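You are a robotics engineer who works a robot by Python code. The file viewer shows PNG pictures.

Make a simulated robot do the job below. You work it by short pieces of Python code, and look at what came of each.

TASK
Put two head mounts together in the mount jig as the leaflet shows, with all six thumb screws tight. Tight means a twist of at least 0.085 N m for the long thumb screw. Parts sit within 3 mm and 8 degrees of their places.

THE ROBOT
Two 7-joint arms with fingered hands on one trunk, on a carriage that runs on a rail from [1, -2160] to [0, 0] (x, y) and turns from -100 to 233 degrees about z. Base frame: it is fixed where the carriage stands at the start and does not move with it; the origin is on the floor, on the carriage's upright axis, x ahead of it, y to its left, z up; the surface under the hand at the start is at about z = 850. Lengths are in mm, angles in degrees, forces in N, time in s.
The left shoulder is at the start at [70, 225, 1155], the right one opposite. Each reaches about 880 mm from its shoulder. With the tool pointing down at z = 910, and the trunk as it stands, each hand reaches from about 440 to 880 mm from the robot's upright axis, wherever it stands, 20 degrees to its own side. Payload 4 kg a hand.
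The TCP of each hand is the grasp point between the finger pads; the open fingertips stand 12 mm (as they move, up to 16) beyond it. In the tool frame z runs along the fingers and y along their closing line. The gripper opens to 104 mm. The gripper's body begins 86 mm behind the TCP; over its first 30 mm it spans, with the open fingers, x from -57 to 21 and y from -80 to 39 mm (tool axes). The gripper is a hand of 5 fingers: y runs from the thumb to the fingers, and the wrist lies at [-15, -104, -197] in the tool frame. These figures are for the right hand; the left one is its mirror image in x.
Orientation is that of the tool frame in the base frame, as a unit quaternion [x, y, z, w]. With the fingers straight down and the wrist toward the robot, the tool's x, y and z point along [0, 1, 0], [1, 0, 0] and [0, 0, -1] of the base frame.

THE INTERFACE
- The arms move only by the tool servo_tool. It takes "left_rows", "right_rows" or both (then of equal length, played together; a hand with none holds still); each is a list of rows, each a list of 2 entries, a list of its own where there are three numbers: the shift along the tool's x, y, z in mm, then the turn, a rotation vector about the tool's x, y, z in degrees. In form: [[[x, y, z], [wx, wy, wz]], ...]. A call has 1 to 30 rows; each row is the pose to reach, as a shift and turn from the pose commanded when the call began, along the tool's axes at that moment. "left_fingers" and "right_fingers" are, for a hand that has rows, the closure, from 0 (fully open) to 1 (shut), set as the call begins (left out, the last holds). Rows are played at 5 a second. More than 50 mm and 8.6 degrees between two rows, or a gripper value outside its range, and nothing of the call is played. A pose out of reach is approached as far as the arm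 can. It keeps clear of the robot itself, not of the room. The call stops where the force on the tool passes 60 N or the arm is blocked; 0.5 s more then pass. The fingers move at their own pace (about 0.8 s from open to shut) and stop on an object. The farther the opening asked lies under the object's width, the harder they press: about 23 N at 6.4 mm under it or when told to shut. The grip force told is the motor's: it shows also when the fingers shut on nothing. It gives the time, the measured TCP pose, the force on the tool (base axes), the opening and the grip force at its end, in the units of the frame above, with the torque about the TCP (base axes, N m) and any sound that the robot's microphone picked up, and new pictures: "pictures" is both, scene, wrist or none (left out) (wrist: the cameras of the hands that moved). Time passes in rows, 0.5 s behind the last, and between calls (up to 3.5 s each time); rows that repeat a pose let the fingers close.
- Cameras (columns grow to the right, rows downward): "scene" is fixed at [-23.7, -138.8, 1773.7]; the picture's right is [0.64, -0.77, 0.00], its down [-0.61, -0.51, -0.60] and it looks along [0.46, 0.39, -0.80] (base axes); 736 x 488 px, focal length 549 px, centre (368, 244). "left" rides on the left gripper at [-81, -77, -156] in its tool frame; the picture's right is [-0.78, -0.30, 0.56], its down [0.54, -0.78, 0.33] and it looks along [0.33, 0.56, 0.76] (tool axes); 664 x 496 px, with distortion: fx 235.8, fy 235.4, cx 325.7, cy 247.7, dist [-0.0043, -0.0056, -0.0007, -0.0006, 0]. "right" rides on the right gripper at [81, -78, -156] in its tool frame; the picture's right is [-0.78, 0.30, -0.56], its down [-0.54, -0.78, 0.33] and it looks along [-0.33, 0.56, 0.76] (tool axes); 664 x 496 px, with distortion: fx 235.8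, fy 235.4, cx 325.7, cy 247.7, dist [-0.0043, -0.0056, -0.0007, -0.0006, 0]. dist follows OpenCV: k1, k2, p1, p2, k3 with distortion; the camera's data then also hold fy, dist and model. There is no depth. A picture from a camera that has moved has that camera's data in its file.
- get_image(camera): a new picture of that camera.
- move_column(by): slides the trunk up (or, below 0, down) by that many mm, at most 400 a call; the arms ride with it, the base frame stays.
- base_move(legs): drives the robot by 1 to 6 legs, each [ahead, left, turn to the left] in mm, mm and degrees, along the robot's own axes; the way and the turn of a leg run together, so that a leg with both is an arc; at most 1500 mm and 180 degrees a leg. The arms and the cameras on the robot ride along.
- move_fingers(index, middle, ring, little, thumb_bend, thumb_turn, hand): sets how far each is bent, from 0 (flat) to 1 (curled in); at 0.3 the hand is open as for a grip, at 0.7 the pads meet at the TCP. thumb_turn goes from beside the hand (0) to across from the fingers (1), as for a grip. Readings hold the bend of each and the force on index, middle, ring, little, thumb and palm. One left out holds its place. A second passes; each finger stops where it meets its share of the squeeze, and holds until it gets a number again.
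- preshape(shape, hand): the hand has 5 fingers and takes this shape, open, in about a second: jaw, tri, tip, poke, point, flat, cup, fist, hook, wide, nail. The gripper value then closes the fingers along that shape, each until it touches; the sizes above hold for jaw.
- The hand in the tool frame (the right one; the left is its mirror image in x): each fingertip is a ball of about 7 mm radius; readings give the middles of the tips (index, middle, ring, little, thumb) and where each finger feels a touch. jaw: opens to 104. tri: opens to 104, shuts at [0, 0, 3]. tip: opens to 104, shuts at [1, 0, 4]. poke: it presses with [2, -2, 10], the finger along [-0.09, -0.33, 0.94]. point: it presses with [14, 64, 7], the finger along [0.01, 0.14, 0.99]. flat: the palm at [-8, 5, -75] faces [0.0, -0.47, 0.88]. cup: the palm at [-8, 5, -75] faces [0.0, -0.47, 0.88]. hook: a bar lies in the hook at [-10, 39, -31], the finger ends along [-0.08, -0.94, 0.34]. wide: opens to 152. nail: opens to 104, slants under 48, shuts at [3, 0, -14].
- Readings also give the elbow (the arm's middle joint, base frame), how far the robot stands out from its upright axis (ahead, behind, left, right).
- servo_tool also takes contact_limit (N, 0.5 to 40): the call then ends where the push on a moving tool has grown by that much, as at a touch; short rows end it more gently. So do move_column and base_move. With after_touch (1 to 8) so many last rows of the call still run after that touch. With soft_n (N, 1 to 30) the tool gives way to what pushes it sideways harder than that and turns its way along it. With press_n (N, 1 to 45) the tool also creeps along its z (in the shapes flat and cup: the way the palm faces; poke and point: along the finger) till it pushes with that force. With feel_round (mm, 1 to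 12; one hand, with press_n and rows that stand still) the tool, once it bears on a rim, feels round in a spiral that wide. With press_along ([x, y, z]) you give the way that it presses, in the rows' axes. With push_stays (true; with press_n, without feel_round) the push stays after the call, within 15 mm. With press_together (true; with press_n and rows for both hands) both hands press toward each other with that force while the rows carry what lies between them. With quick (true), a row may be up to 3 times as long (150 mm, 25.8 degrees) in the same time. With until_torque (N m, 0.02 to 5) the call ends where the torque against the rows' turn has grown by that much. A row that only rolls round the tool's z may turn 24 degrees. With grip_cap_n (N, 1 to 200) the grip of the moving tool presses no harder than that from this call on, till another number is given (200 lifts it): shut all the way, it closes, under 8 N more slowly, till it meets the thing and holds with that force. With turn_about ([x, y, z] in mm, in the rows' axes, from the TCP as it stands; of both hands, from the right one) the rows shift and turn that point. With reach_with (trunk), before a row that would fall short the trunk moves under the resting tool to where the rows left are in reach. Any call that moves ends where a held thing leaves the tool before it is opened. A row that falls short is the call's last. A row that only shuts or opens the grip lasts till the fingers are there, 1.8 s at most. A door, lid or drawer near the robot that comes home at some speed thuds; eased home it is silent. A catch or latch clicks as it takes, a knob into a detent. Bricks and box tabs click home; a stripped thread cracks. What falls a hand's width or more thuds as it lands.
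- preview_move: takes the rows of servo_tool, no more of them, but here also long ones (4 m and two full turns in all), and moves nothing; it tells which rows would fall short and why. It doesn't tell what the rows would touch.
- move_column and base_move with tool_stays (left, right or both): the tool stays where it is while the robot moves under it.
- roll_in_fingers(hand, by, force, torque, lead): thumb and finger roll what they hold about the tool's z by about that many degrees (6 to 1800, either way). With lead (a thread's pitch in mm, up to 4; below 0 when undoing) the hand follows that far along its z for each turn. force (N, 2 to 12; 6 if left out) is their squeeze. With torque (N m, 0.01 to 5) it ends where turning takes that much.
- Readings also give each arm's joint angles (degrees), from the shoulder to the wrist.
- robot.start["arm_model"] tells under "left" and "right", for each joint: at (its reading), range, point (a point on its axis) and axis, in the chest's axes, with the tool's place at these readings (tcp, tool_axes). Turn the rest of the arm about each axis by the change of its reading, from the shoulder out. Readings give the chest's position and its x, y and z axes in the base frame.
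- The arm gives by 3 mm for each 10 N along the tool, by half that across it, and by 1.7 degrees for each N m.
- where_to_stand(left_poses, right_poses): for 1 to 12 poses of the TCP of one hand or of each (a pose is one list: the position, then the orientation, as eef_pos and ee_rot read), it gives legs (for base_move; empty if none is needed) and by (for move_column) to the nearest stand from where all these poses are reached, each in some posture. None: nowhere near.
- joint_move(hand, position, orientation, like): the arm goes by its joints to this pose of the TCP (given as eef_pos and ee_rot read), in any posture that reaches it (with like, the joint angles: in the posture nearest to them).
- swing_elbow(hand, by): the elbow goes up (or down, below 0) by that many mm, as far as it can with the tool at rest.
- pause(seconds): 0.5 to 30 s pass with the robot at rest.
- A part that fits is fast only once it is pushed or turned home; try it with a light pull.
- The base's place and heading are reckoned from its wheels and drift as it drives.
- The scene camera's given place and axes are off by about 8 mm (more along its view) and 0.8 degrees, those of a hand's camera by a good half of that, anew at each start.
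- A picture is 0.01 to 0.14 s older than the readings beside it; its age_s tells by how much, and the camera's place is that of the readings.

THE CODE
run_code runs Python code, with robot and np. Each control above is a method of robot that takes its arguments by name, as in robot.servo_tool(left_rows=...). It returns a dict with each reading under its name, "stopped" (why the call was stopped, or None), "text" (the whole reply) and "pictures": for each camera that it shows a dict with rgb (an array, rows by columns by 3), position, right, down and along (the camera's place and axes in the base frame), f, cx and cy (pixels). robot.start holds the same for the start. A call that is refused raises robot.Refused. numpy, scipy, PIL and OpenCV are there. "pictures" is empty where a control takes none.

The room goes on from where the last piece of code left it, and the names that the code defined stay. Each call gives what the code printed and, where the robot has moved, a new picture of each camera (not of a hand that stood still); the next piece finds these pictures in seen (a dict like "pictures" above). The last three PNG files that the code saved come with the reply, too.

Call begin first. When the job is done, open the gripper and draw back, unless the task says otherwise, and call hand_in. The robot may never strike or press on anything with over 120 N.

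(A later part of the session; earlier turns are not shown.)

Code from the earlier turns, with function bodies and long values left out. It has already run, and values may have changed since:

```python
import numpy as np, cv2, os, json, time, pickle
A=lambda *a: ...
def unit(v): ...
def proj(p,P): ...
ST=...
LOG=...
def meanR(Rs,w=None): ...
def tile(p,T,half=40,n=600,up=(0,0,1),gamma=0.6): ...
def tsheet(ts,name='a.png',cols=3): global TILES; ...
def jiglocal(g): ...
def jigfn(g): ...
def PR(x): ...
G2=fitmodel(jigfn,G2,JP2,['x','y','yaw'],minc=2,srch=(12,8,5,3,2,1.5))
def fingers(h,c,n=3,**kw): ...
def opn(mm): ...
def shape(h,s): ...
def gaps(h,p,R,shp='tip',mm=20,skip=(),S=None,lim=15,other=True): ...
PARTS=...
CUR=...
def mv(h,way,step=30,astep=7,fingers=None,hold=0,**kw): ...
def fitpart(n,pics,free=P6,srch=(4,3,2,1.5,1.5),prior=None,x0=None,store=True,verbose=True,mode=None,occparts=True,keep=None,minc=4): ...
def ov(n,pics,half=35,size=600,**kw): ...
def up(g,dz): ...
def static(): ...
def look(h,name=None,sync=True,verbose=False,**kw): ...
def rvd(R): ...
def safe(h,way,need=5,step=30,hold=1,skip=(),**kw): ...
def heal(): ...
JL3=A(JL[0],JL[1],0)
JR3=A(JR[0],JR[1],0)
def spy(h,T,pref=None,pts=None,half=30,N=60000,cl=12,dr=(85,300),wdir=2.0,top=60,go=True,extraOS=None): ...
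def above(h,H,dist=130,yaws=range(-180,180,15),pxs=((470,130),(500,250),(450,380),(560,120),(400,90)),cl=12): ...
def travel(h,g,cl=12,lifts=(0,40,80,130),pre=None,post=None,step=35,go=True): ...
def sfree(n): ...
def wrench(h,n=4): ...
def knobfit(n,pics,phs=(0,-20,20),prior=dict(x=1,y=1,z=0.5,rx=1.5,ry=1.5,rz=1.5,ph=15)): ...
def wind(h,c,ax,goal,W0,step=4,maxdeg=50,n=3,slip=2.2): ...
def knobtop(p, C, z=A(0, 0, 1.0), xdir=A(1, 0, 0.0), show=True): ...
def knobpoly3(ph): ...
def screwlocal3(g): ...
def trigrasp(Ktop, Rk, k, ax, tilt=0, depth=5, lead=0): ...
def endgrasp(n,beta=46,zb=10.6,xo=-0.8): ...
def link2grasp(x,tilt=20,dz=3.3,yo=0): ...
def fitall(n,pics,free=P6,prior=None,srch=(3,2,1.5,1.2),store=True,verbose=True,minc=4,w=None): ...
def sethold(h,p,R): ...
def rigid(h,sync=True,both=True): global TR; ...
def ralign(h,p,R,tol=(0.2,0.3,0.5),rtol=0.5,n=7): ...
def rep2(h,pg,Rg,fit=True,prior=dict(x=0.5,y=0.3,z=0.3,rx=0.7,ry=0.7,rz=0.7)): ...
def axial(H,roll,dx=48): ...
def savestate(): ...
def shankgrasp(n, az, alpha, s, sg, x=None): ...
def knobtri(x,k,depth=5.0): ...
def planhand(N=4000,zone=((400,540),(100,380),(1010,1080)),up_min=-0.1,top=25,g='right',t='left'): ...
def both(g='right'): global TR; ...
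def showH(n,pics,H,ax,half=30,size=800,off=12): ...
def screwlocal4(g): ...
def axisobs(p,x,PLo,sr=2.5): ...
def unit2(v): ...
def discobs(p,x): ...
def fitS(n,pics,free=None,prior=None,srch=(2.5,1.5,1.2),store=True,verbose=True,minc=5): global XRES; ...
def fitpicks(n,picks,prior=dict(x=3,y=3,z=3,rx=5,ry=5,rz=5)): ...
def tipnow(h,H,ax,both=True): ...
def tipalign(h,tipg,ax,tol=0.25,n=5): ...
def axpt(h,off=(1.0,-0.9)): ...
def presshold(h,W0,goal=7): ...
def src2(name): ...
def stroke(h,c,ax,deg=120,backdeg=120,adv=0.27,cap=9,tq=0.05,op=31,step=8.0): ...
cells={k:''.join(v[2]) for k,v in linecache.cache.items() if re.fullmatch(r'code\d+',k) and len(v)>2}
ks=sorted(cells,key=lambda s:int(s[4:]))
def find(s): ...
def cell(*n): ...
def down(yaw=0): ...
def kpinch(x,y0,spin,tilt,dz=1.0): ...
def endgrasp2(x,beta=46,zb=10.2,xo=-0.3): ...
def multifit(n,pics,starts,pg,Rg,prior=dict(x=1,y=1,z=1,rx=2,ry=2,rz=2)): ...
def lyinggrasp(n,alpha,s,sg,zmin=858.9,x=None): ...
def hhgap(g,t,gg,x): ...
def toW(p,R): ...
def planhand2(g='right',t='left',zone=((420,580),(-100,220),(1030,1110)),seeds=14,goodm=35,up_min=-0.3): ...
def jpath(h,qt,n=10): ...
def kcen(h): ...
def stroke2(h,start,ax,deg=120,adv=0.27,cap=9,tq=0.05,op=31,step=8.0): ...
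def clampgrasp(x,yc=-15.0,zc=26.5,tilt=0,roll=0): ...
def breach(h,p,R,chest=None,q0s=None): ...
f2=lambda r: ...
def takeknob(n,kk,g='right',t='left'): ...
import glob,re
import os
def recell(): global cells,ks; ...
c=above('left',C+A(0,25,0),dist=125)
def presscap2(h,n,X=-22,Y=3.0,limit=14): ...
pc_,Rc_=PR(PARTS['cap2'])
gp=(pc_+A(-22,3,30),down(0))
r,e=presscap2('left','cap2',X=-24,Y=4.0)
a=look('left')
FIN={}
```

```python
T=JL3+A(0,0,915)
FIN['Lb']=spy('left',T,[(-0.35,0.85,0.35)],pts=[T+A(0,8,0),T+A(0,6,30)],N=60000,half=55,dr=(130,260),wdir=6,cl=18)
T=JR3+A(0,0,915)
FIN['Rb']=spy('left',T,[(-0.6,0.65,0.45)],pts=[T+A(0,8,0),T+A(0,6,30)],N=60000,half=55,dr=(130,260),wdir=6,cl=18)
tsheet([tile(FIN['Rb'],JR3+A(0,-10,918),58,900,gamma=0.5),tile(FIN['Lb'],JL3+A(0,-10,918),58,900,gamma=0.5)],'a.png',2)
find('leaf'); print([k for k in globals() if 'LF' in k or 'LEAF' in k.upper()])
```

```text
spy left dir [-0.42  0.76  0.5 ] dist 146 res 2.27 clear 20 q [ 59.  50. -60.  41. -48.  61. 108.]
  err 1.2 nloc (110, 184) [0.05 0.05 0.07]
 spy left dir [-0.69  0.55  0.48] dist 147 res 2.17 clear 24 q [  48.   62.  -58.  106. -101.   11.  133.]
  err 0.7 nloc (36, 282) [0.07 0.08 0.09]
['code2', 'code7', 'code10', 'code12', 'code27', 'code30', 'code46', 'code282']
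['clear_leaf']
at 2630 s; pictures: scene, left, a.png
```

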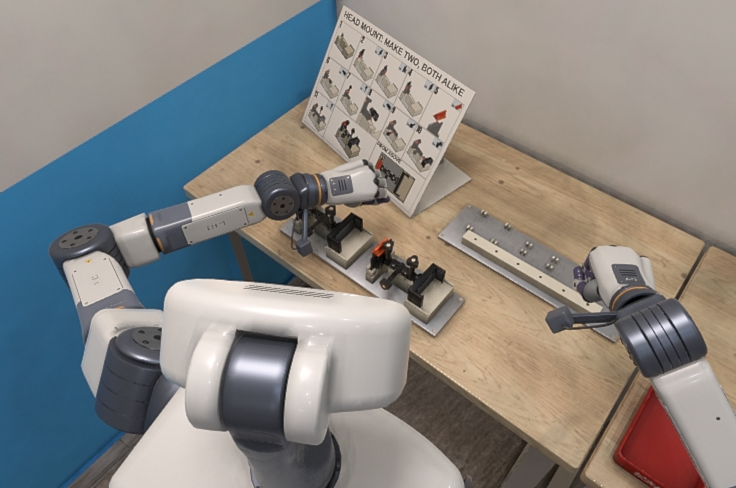

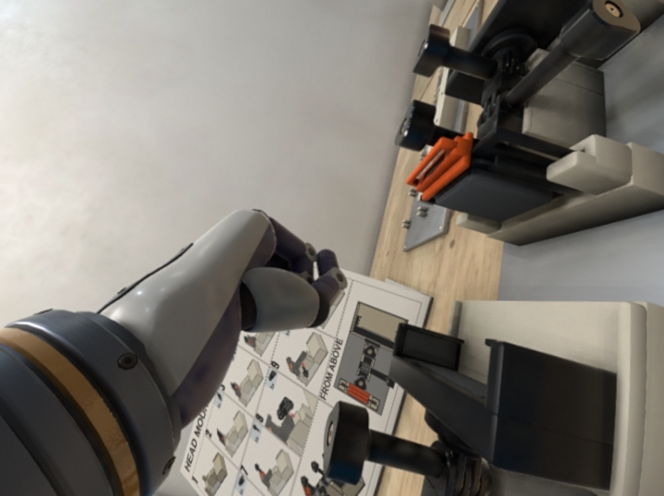

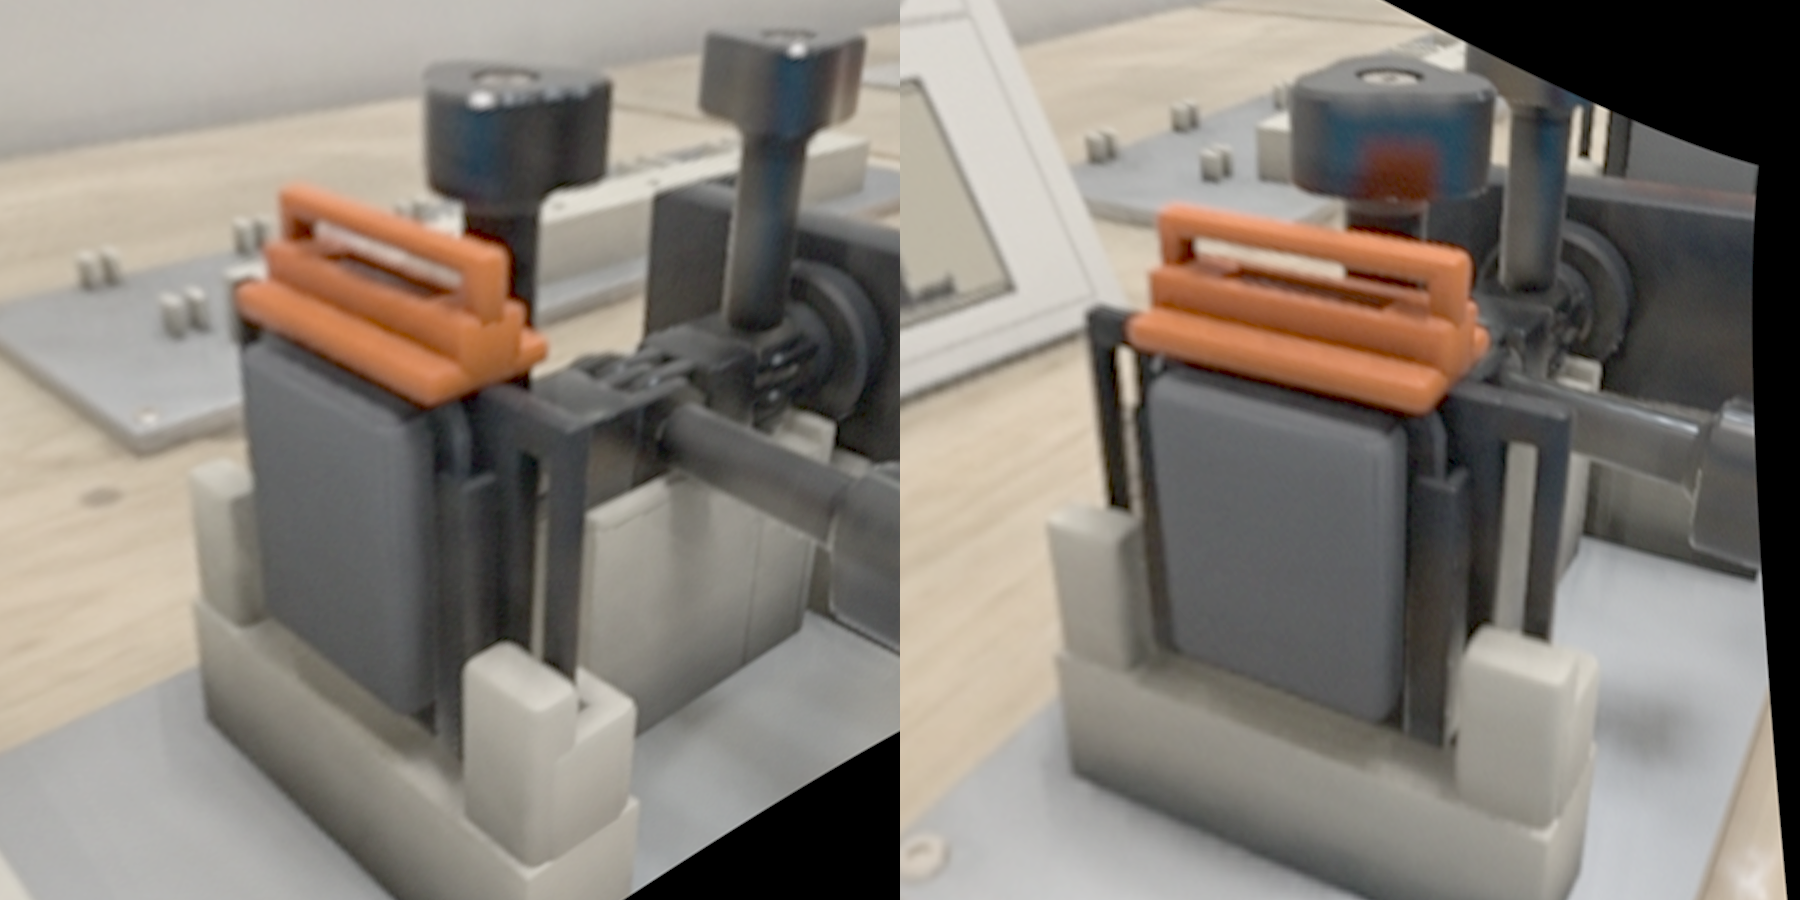

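```python
for nm,J,parts in (('R',JR3,('baseB','pad1','cap2','link2','link3','clamp2')),('L',JL3,('baseA','pad2','cap1','link1','link4','clamp1'))):
    pics=[FIN[nm+'s'],FIN[nm+'b']]
    for n in parts:
        try:
            p0,Ra=PR(PARTS[n]); x=fitall(n,pics,prior=dict(x=1,y=1,z=1,rx=2,ry=2,rz=2),store=False); p,R=PR(x)
            print('   =>',nm,n,(p-J).round(1),rvd(R).round(1))
        except Exception as ex: print(n,'ERR',ex)
safe('left',[(CUR['left'][0]+A(-40,0,50),CUR['left'][1])],need=10,step=20)
a=look('left')
tsheet([tile(c,A(655,470,905),150,1000,gamma=0.8)],'a.png',1)
```

```text
baseB p [485.44 255.2  886.06] d [ 0.27  0.   -0.14] rot [ 0.36 -0.18  0.31] sd [0.07 0.08 0.05 0.15 0.11 0.08] n 361 med 0.18
   => R baseB [  0.4  -0.1 886.1] [-0.  -0.2  0.4]
pad1 p [484.97 258.59 893.67] d [-0.05 -0.66  0.53] rot [-1.51  1.65 -0.95] sd [0.21 0.08 0.08 0.16 0.36 0.23] n 142 med 0.16
   => R pad1 [ -0.    3.3 893.7] [ 0.2  1.4 -0.8]
cap2 p [485.52 255.04 936.16] d [0.6  0.17 0.14] rot [ 2.6  -0.14  0.78] sd [0.08 0.07 0.02 0.27 0.11 0.16] n 561 med 0.33
   => R cap2 [  0.5  -0.3 936.2] [-0.5 -0.1 -0.2]
link2 p [485.38 222.92 912.2 ] d [ 0.6  -2.15  0.35] rot [-0.56 -2.21  1.22] sd [0.11 0.08 0.06 0.25 0.32 0.56] n 258 med 0.33
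   => R link2 [  0.4 -32.4 912.2] [-0.5 -2.2 -1.3]
link3 p [485.22 195.44 911.61] d [ 0.73 -1.17  0.14] rot [-1.53 -0.85 -1.51] sd [0.1  0.07 0.05 0.21 0.37 0.4 ] n 264 med 0.32
   => R link3 [  0.2 -59.9 911.6] [-0.  89.6 -1.8]
clamp2 p [485.02 162.22 893.56] d [-0.32  0.96  1.06] rot [ 0.03 -0.29 -0.24] sd [0.08 0.06 0.03 0.08 0.05 0.06] n 562 med 0.27
   => R clamp2 [  0.  -93.1 893.6] [ 0.  -0.3 -0.4]
baseA p [484.81 455.5  886.16] d [ 0.12  0.01 -0.04] rot [ 0.   -0.09 -0.13] sd [0.05 0.08 0.04 0.14 0.08 0.07] n 490 med 0.23
   => L baseA [  0.1   0.2 886.2] [-0.2 -0.1 -0.2]
pad2 p [484.73 458.6  892.55] d [ 0.18  0.38 -0.06] rot [ 0.93  0.63 -0.78] sd [0.1  0.11 0.08 0.21 0.19 0.28] n 204 med 0.18
   => L pad2 [  0.1   3.3 892.6] [ 1.4  0.6 -0.8]
cap1 p [485.11 454.86 935.89] d [ 0.36  0.09 -0.24] rot [-1.18 -0.13 -0.78] sd [0.05 0.08 0.02 0.25 0.1  0.19] n 616 med 0.25
   => L cap1 [  0.4  -0.4 935.9] [  -0.3   -0.2 -179.8]
link1 p [485.04 423.69 912.28] d [-0.01 -0.23  0.69] rot [-0.11 -1.7  -1.08] sd [0.2  0.11 0.06 0.34 0.43 0.74] n 124 med 0.23
   => L link1 [  0.4 -31.6 912.3] [-0.1 -1.7 -0.7]
link4 p [484.04 396.83 912.42] d [0.   1.24 0.62] rot [ 0.74 -0.41  0.13] sd [0.08 0.04 0.04 0.18 0.36 0.33] n 285 med 0.20
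   => L link4 [ -0.6 -58.4 912.4] [ 1.6 89.6  1.8]
clamp1 p [483.42 363.48 893.59] d [-1.08  0.85  1.09] rot [-0.89  0.17 -0.28] sd [0.08 0.04 0.03 0.08 0.05 0.08] n 581 med 0.31
   => L clamp1 [ -1.2 -91.8 893.6] [-0.9  0.2  1.3]
 path {} ik 0.000 qmargin 27 forearm 90 [  45.   69.  -50.  116. -107.   16.  145.]
at 2631 s; pictures: scene, left, a.png
```

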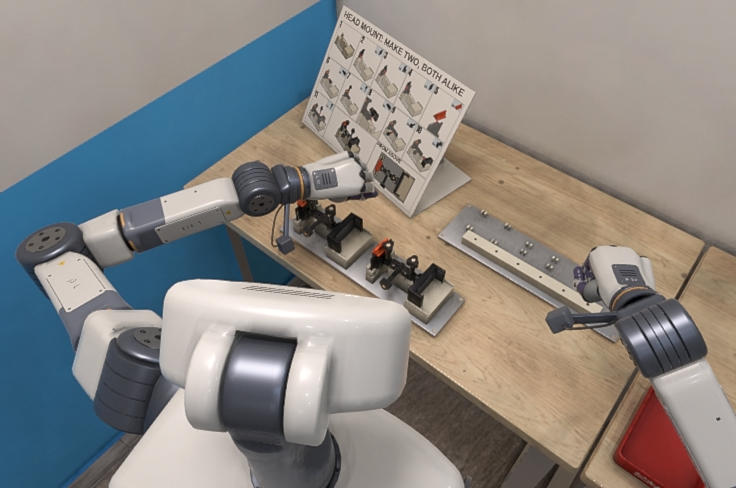

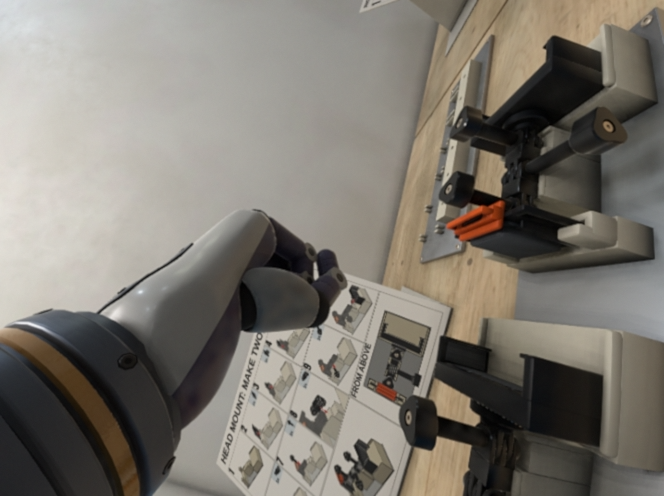

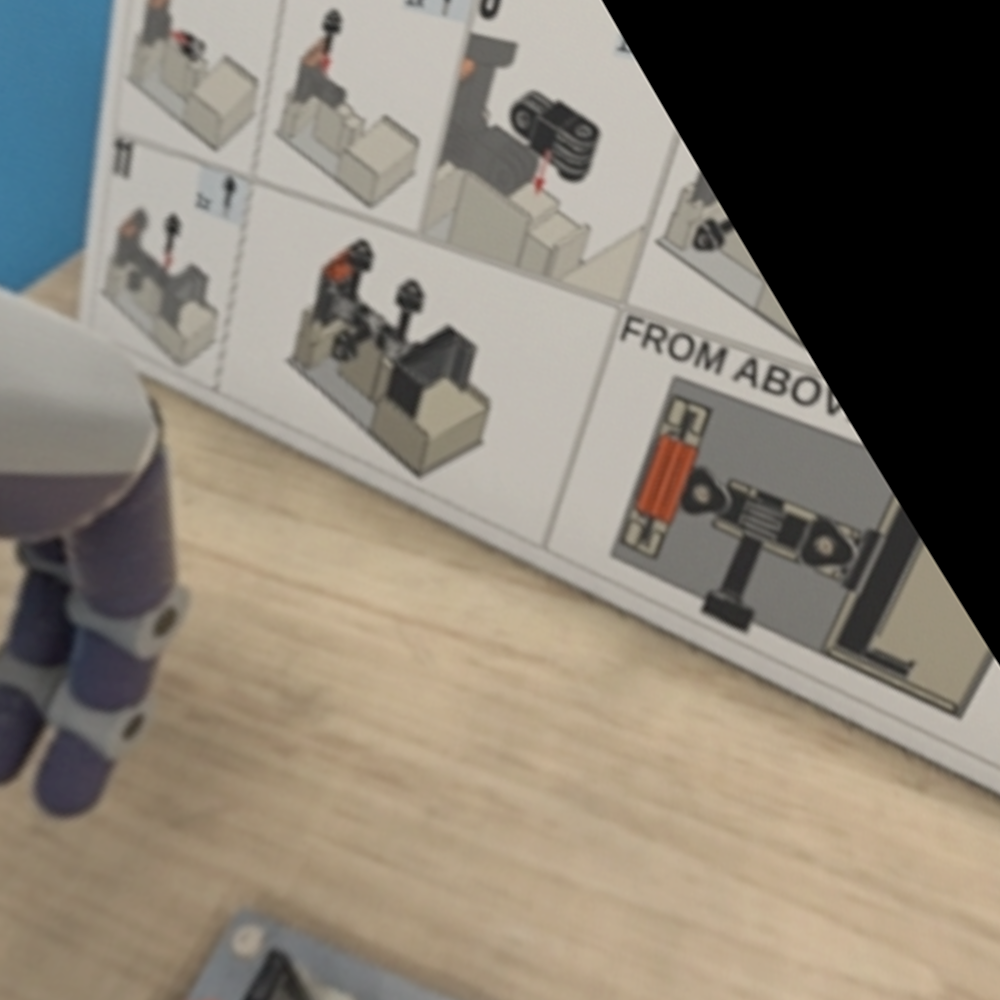

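```python
def lobe(n):
    R=PR(PARTS[n])[1]; return np.degrees(np.arctan2(R[1,0],R[0,0]))%120
print({n:round(lobe(n),1) for n in ('screw3','screw2','screw5','screw6')})
p=PR(PARTS['screw3'])[0]; knobtop(c,A(p[0],p[1],963.))
# left hand back to a raised rest pose, right camera over the right mount
safe('left',[(CUR['left'][0]+A(-60,60,60),CUR['left'][1])],need=10,step=25); print(CUR['left'][0],ST['left_joint angles'])
safe('right',[(A(540,60,1060),CUR['right'][1])],need=10,step=25)
p=PR(PARTS['screw2'])[0]
cR=above('right',A(p[0],p[1]-27,963.),dist=135)
knobtop(cR,A(p[0],p[1],963.)); p=PR(PARTS['screw5'])[0]; knobtop(cR,A(p[0],p[1],963.))
tsheet([tile(cR,JR3+A(0,-55,930),85,900,gamma=0.6)],'a.png',1)
```

```text
{'screw3': np.float64(62.3), 'screw2': np.float64(110.4), 'screw5': np.float64(13.7), 'screw6': np.float64(16.0)}
 knob centre [483.95 438.12 963.  ] lobe 68.7 a [10.82  1.69  0.01] rms 0.12
 path {} ik 0.001 qmargin 24 forearm 151 [ 40.  87. -42. 120. -60.  15. 109.]
[ 475.7   388.34 1080.88] [40.4, 86.4, -41.9, 120.1, -59.8, 15.1, 108.5]
 path {} ik 0.000 qmargin 10 forearm 56 [ 55.  28. -45. 126.  29. -91.  41.]
 above: ang 22 cam-H [  1.51  -3.93 133.52] clear 40
 knob centre [484.16 238.08 963.  ] lobe 112.1 a [10.64  1.71  0.02] rms 0.09
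 knob centre [485.38 180.6  963.  ] lobe 15.0 a [10.8   1.77  0.04] rms 0.11
at 2637 s; pictures: scene, right, left, a.png
```

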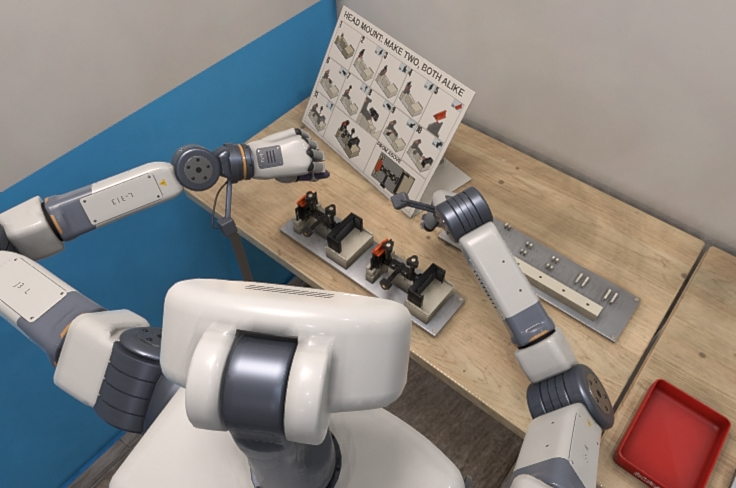

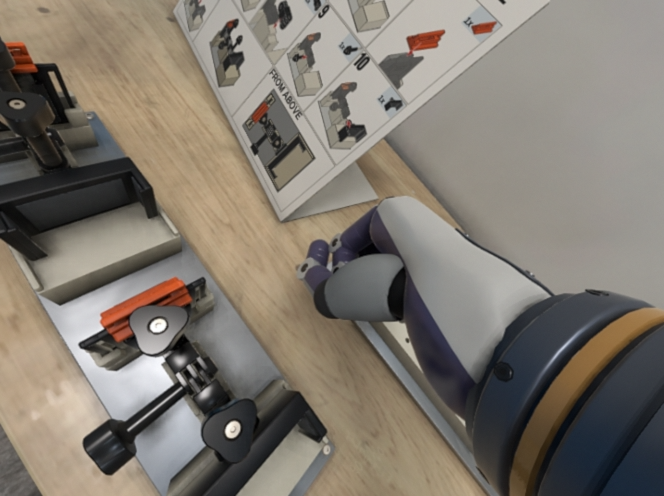

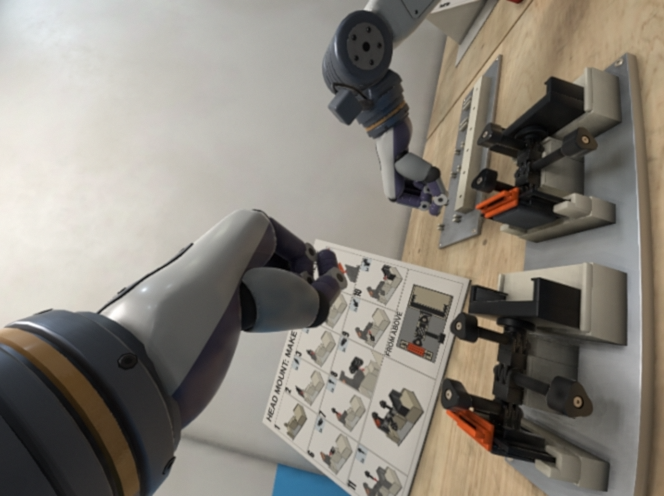

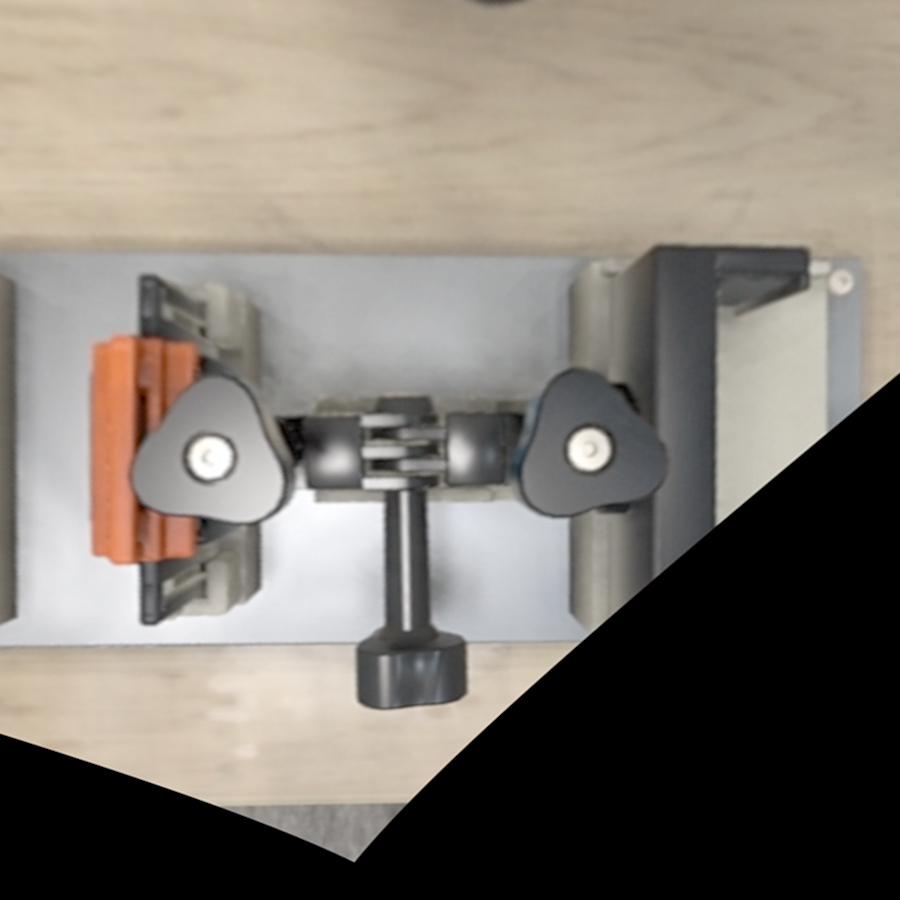

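```python
print(os.path.getsize('printed.txt')); t_=open('printed.txt').read(); print([l for l in t_.splitlines() if 'knob centre' in l][:20])
print(len(os.listdir('pics')), sorted(os.listdir('pics'))[:10]); print(os.listdir('/workdir')[:100])
recell(); find("'screw3'")
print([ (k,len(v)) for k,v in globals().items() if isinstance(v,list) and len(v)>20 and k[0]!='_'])
```

```text
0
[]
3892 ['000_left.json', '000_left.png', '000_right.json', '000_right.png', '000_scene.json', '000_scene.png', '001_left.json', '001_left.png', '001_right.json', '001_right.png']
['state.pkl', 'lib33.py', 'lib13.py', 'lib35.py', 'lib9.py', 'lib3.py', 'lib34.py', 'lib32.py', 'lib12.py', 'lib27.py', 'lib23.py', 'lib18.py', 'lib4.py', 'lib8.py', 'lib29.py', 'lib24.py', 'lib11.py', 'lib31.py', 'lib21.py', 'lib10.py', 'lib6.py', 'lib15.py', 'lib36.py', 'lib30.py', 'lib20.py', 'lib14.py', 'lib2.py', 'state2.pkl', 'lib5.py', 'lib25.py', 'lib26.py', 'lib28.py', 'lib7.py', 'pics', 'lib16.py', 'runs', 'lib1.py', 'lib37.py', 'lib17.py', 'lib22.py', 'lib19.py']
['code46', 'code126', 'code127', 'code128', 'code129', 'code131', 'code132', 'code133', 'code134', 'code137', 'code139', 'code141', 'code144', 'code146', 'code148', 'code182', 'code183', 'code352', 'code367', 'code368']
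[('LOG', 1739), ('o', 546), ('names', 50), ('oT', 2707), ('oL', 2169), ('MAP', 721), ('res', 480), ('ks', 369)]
at 2637 s; pictures: none, as the robot has not moved
```

```python
cell(183); 
import json
fs=sorted(glob.glob('pics/*_left.json'),key=lambda f:int(os.path.basename(f).split('_')[0]))
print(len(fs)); print(json.load(open(fs[300])))
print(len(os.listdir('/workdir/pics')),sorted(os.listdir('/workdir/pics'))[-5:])
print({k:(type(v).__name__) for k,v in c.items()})
```

```text
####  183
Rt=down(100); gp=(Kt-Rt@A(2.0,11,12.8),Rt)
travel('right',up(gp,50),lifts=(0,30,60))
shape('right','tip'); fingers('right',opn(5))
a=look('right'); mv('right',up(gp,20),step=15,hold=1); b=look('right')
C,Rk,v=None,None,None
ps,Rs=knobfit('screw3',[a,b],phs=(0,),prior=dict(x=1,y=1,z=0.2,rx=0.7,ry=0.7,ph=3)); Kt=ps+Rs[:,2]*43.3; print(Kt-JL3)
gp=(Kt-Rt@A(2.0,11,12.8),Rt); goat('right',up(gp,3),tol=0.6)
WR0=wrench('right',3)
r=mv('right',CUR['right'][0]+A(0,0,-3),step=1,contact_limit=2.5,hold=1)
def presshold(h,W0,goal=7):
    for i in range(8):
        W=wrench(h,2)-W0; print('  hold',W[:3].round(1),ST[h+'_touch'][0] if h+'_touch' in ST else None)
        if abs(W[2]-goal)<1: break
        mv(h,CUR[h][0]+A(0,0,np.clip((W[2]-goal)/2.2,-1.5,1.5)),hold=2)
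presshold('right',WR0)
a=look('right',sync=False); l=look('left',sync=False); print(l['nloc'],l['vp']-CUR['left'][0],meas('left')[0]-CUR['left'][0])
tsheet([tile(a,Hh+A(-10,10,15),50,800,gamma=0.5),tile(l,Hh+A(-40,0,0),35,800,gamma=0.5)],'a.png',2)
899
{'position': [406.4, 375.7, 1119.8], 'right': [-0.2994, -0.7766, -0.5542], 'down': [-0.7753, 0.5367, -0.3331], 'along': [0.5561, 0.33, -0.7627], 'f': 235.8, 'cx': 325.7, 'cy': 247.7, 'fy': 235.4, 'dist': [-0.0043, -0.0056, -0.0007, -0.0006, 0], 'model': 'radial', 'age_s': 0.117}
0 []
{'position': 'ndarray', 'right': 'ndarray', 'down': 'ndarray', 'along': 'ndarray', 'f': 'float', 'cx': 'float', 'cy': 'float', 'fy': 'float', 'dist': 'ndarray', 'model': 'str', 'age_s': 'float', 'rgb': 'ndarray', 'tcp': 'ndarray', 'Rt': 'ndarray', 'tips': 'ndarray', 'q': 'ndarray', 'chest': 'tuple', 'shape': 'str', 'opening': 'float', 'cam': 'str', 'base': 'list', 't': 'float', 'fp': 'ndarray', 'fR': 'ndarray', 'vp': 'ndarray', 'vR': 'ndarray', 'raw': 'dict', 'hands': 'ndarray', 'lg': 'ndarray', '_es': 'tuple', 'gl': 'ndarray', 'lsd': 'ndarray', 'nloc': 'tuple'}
at 2637 s; pictures: none, as the robot has not moved
```

```python
from PIL import Image
K3=A(484.2,438.0,963.)
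cand=[]
for cam in ('left','right'):
    for f in glob.glob('pics/*_%s.json'%cam):
        j=json.load(open(f)); d=A(j['position'])-K3
        if np.hypot(d[0],d[1])<55 and 70<d[2]<170: cand.append((int(os.path.basename(f).split('_')[0]),cam,d.round(0),f))
cand.sort(key=lambda v:v[0]); print([(v[0],v[1],v[2].tolist()) for v in cand])
```

```text
[(182, 'left', [-18.0, -1.0, 81.0]), (288, 'left', [33.0, -18.0, 102.0]), (290, 'left', [36.0, -23.0, 102.0]), (292, 'left', [35.0, -20.0, 100.0]), (305, 'left', [35.0, -20.0, 71.0]), (306, 'left', [35.0, -20.0, 71.0]), (990, 'left', [1.0, 2.0, 105.0]), (991, 'left', [1.0, 2.0, 105.0]), (1259, 'left', [2.0, -2.0, 110.0]), (1260, 'left', [2.0, -2.0, 110.0]), (1313, 'left', [-0.0, -16.0, 108.0]), (1314, 'left', [-0.0, -16.0, 108.0]), (1374, 'left', [-20.0, -17.0, 127.0]), (1375, 'left', [-20.0, -17.0, 127.0]), (1377, 'left', [-18.0, -15.0, 117.0]), (1382, 'left', [-19.0, -17.0, 154.0]), (3090, 'left', [0.0, -30.0, 126.0]), (3092, 'left', [0.0, -30.0, 126.0])]
at 2637 s; pictures: none, as the robot has not moved
```

```python
def loadpic(i,cam='left'):
    f=[v[3] for v in cand if v[0]==i][0]; j=json.load(open(f)); q=dict(c)
    for k in ('lg','gl','_es','raw'): q.pop(k,None)
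    q.update({k:A(j[k]) for k in ('position','right','down','along')}); q['rgb']=np.array(Image.open(f.replace('.json','.png')).convert('RGB'))
    return q
print({k:c[k] for k in ('position','right','down','along','f','cx','cy')}, {k:c['raw'][k] for k in ('position','right','down','along') if k in c['raw']})
ts=[]
for i in (1259,1313,1314,3090,3092):
    q=loadpic(i)
    G=q['rgb'].astype(float).mean(2); uv=proj(q,K3); u0,v0=[int(z) for z in uv]; w=G[v0-16:v0+17,u0-16:u0+17]; m=w>w.max()*0.75; yy,xx=np.nonzero(m)
    d=unit(q['along']+q['right']*(u0-16+xx.mean()-q['cx'])/q['f']+q['down']*(v0-16+yy.mean()-q['cy'])/q['f']); C0=q['position']+d*(963-q['position'][2])/d[2]
    print(i,end=''); C_,Rk_,v_=knobtop(q,C0)
    if i in (1259,1313,3090): ts.append(tile(q,C_+A(0,-8,0),34,620,gamma=0.6))
tsheet(ts,'a.png',3)
```

```text
{'position': array([ 486.11,  404.19, 1091.29]), 'right': array([-0.4 , -0.7 , -0.59]), 'down': array([-0.87,  0.5 , -0.01]), 'along': array([ 0.3 ,  0.51, -0.8 ]), 'f': 235.8, 'cx': 325.7, 'cy': 247.7} {'position': array([ 484.7,  407.9, 1088.8]), 'right': array([-0.4 , -0.7 , -0.59]), 'down': array([-0.87,  0.5 , -0.01]), 'along': array([ 0.3 ,  0.51, -0.81])}
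1259 knob centre [483.98 437.73 963.  ] lobe 63.0 a [10.58  1.74 -0.01] rms 0.05
1313 knob centre [484.7  440.33 963.  ] lobe 61.2 a [10.63  1.73  0.09] rms 0.13
1314 knob centre [484.75 440.32 963.  ] lobe 61.2 a [10.61  1.71  0.1 ] rms 0.14
3090 knob centre [482.41 440.91 963.  ] lobe 64.7 a [10.71  1.7   0.05] rms 0.10
3092 knob centre [482.4  440.91 963.  ] lobe 64.9 a [10.69  1.7   0.06] rms 0.10
at 2637 s; pictures: a.png
```

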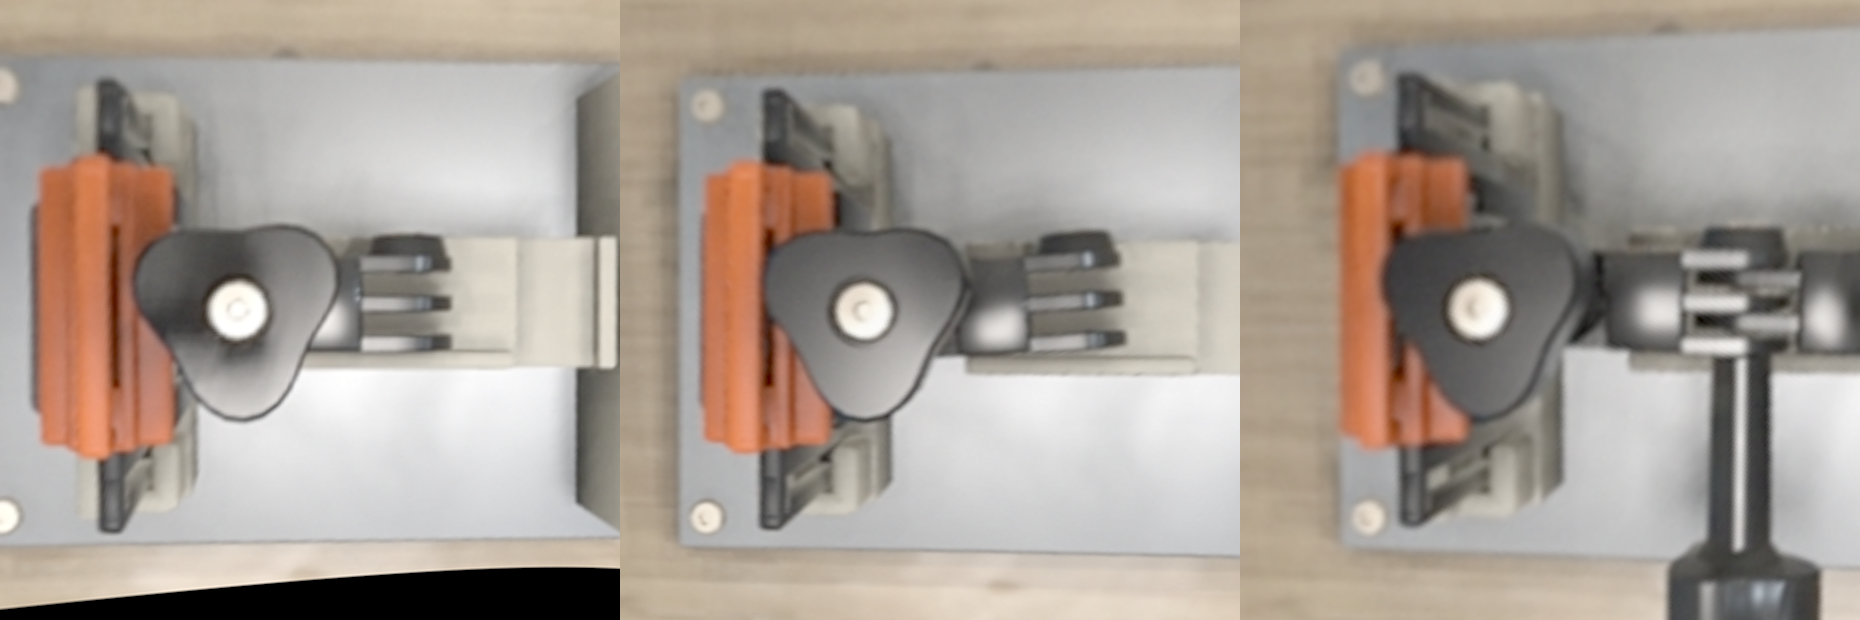

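```python
print(CUR['right'][0])
safe('right',[up(CUR['right'],70),(A(540,-80,1090),CUR['right'][1])],need=8,step=25); print(ST['right_joint angles'])
wl=jpath('left',[70,65,-60,100,85,-70,10],14); print([w[0].round() for w in wl])
safe('left',wl,need=10,step=30,astep=7); print(ST['left_joint angles'])
shape('left','tri'); fingers('left',opn(28),2)
TV={}
for n in ('screw3','screw6'):
    p=PR(PARTS[n])[0]; Cn=A(p[0],p[1],963.)
    q=above('left',Cn,dist=110); Cn,Rk_,v_=knobtop(q,Cn); TV[n]=(q,Cn)
tsheet([tile(TV['screw3'][0],TV['screw3'][1]+A(0,-8,0),34,700,gamma=0.6),tile(TV['screw6'][0],TV['screw6'][1]+A(0,0,0),40,700,gamma=0.6)],'a.png',2)
```

```text
[580.62 204.26 932.22]
 path {} ik 0.000 qmargin 11 forearm 59 [  53.   39.  -20.  120.   62. -104.   35.]
[55.1, 43.5, -24.5, 120.2, 64.9, -99.5, 37.0]
[array([ 494.,  393., 1108.]), array([ 511.,  406., 1131.]), array([ 526.,  424., 1147.]), array([ 539.,  447., 1156.]), array([ 550.,  469., 1156.]), array([ 558.,  490., 1147.]), array([ 563.,  505., 1131.]), array([ 564.,  514., 1109.]), array([ 561.,  515., 1085.]), array([ 554.,  508., 1060.]), array([ 543.,  493., 1037.]), array([ 527.,  471., 1019.]), array([ 508.,  445., 1007.]), array([ 485.,  416., 1004.])]
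 path {} ik 0.001 qmargin 24 forearm 160 [ 97.  68. -95. 100.  94. -59.  10.]
[92.3, 67.7, -89.5, 99.9, 93.0, -59.3, 9.9]
Traceback (most recent call last):
  File "code372", line 9, in <module>
    q=above('left',Cn,dist=110); Cn,Rk_,v_=knobtop(q,Cn); TV[n]=(q,Cn)
  File "code125", line 19, in above
    mv(h,way,step=30,astep=8,hold=2); a=look(h); print(' above: ang %.0f'%ang,'cam-H',a['position']-H,'clear %.0f'%cc); return a
                                        ~~~~^^^
IndexError: only integers, slices (`:`), ellipsis (`...`), numpy.newaxis (`None`) and integer or boolean arrays are valid indices
at 2652 s; pictures: scene, right, left
```

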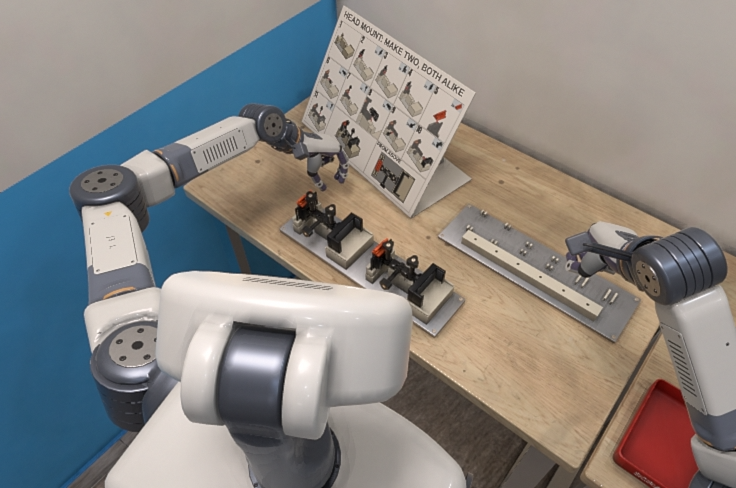

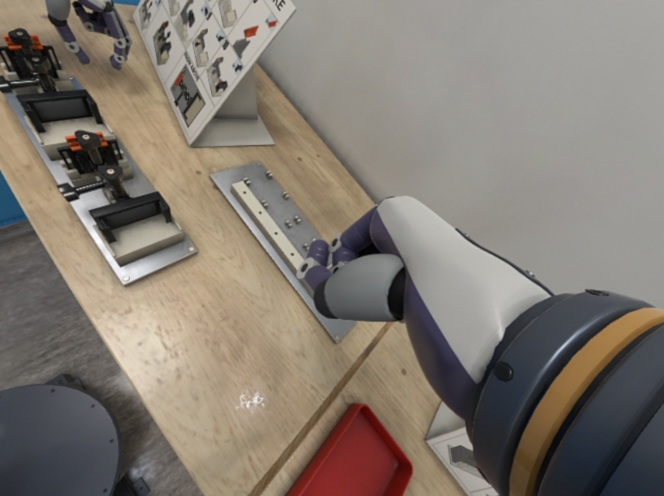

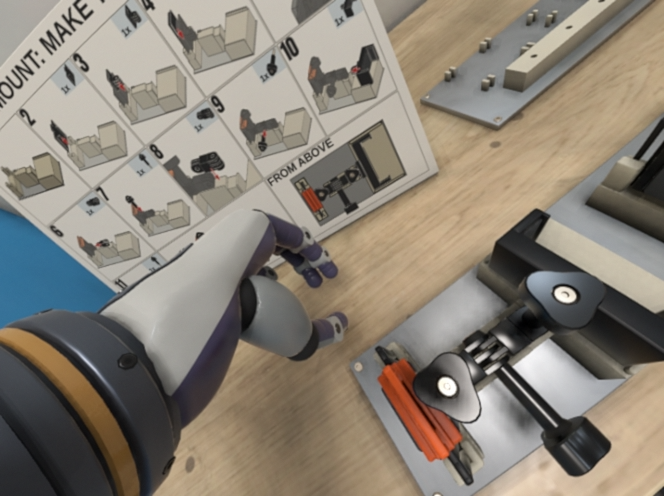

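```python
import traceback
try: a=look('left')
except Exception: traceback.print_exc()
print(heal())
try: a=look('left'); print('ok',a['nloc'])
except Exception: traceback.print_exc()
```

```text
Traceback (most recent call last):
  File "code373", line 2, in <module>
    try: a=look('left')
           ~~~~^^^^^^^^
  File "<string>", line 66, in look
  File "<string>", line 40, in localize
  File "<string>", line 28, in patchobs
  File "<string>", line 2, in static
  File "<string>", line 97, in jigfn
  File "<string>", line 90, in jiglocal
IndexError: only integers, slices (`:`), ellipsis (`...`), numpy.newaxis (`None`) and integer or boolean arrays are valid indices
None
Traceback (most recent call last):
  File "code373", line 5, in <module>
    try: a=look('left'); print('ok',a['nloc'])
           ~~~~^^^^^^^^
  File "<string>", line 66, in look
  File "<string>", line 40, in localize
  File "<string>", line 28, in patchobs
  File "<string>", line 2, in static
  File "<string>", line 97, in jigfn
  File "<string>", line 90, in jiglocal
IndexError: only integers, slices (`:`), ellipsis (`...`), numpy.newaxis (`None`) and integer or boolean arrays are valid indices
at 2652 s; pictures: none, as the robot has not moved
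```

```python
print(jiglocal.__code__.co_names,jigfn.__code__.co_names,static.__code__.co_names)
import pickle
S2=pickle.load(open('/workdir/state2.pkl','rb')); print(type(S2), list(S2) if isinstance(S2,dict) else len(S2))
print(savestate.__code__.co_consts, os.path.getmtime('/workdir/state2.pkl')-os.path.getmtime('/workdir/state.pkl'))
```

```text
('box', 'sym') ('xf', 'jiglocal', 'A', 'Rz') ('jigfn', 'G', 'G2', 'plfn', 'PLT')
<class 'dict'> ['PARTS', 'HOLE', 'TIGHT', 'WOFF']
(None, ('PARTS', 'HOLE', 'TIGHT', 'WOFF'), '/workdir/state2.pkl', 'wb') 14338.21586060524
at 2652 s; pictures: none, as the robot has not moved
```

```python
S1=pickle.load(open('/workdir/state.pkl','rb')); print(list(S1)); print(S1.get('G')); print(G2)
recell(); print([k for k in ks if re.search(r'(^|[;\s])G(\[[^\]]*\])?\s*=[^=]|G\.update',cells[k])])
```

```text
['MAP', 'HE', 'G', 'G2', 'BP', 'LK', 'CP', 'PD', 'FK', 'SC', 'CL', 'L']
{'x': np.float64(484.67002392456754), 'y': np.float64(455.25606707859345), 'yaw': np.float64(0.05634179575872825), 'z0': np.float64(862.1127090052511), 'bw': np.float64(36.781899479364455), 'by0': np.float64(-8.173597911110836), 'by1': np.float64(10.41504672594868), 'bz': np.float64(885.6003598387352), 'px0': np.float64(24.595592783182337), 'px1': np.float64(36.04450844775773), 'sl': np.float64(2.676228413354214), 'ty1': np.float64(9.115496924375764), 'tz': np.float64(907.3361078586858), 'sy0': np.float64(-6.968691041541251), 'sz': np.float64(900.1485296558134), 'ex': np.float64(32.854659071295444), 'dw': np.float64(11.212760366048078), 'dy0': np.float64(-26.298801529940476), 'dy1': np.float64(-66.17454445448442), 'dz': np.float64(904.1865152403655), 'wy0': np.float64(-81.1340900225658), 'wy1': np.float64(-83.79289569787221), 'stz': np.float64(899.9850987409623),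 'wz': np.float64(902.3139814220476), 'fi': np.float64(8.694081763569239), 'fz': np.float64(905.7826804991262), 'fy': np.float64(-35.87440099526175), 'tw': np.float64(43.47282568658525), 'cy0': np.float64(-89.49258557984216), 'cy1': np.float64(-145.2680021903467), 'cz': np.float64(892.5323553918313), 'ri': np.float64(40.33030284269447), 'rz': np.float64(897.2466428405643), '_sd': {'sl': np.float64(0.020395265483013836), 'y': np.float64(0.02038335318197763), 'by0': np.float64(0.025462045395750033), 'by1': np.float64(0.029259006155511195), 'ty1': np.float64(0.036998687900514395), 'sy0': np.float64(0.03211109909906319), 'dy0': np.float64(0.02577260015587447), 'dy1': np.float64(0.0277674191855561), 'wy0': np.float64(0.02902202115012342), 'wy1': np.float64(0.028572386442264525), 'fy': np.float64(0.07532347921726305), 'cy0': np.float64(0.02326848208702483), 'cy1': np.float64(0.034855395009165895)}, '_med': np.float64(0.3057627791022236), '_n': 10341}
{'x': np.float64(485.00988186922626), 'y': np.float64(255.3123074077648), 'yaw': np.float64(0.04161491884736794), 'z0': np.float64(862.1127090052511), 'bw': np.float64(36.781899479364455), 'by0': np.float64(-8.173597911110836), 'by1': np.float64(10.41504672594868), 'bz': np.float64(885.6003598387352), 'px0': np.float64(24.595592783182337), 'px1': np.float64(36.04450844775773), 'sl': np.float64(2.676228413354214), 'ty1': np.float64(9.115496924375764), 'tz': np.float64(907.3361078586858), 'sy0': np.float64(-6.968691041541251), 'sz': np.float64(900.1485296558134), 'ex': np.float64(32.854659071295444), 'dw': np.float64(11.212760366048078), 'dy0': np.float64(-26.298801529940476), 'dy1': np.float64(-66.17454445448442), 'dz': np.float64(904.1865152403655), 'wy0': np.float64(-81.1340900225658), 'wy1': np.float64(-83.79289569787221), 'stz':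 np.float64(899.9850987409623), 'wz': np.float64(902.3139814220476), 'fi': np.float64(8.694081763569239), 'fz': np.float64(905.7826804991262), 'fy': np.float64(-35.87440099526175), 'tw': np.float64(43.47282568658525), 'cy0': np.float64(-89.49258557984216), 'cy1': np.float64(-145.2680021903467), 'cz': np.float64(892.5323553918313), 'ri': np.float64(40.33030284269447), 'rz': np.float64(897.2466428405643), '_sd': {'x': np.float64(0.012496473219312111), 'y': np.float64(0.008981175742855712), 'yaw': np.float64(0.008512775170738007)}, '_med': np.float64(0.3269497209006508), '_n': 9608}
['code33', 'code39', 'code145', 'code176', 'code371']
at 2652 s; pictures: none, as the robot has not moved
```

```python
G=S1['G']
TV={}
def topview(n):
    p=PR(PARTS[n])[0]; Cn=A(p[0],p[1],963.)
    q=above('left',Cn,dist=110); Cn,Rk_,v_=knobtop(q,Cn); TV[n]=(q,Cn)
    Cn,Rk_,v_=knobtop(look('left',sync=False),Cn)
a=look('left'); print(a['nloc'],a['lsd'])
for n in ('screw3','screw6'): topview(n)
tsheet([tile(TV['screw3'][0],TV['screw3'][1]+A(0,-8,0),34,700,gamma=0.6),tile(TV['screw6'][0],TV['screw6'][1]+A(0,0,0),40,700,gamma=0.6)],'a.png',2)
```

```text
(110, 425) [0.03 0.03 0.06]
 above: ang 0 cam-H [ -0.95  -1.12 113.71] clear 24
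 knob centre [483.68 437.77 963.  ] lobe 62.8 a [10.7   1.76  0.03] rms 0.07
 knob centre [483.74 437.7  963.  ] lobe 64.0 a [10.67  1.74 -0.  ] rms 0.09
 above: ang 0 cam-H [  1.87  -4.25 114.14] clear 22
 knob centre [483.85 382.02 963.  ] lobe 14.0 a [10.77  1.79 -0.04] rms 0.09
 knob centre [483.83 382.03 963.  ] lobe 14.4 a [10.76  1.79 -0.05] rms 0.10
at 2655 s; pictures: scene, left, a.png
```

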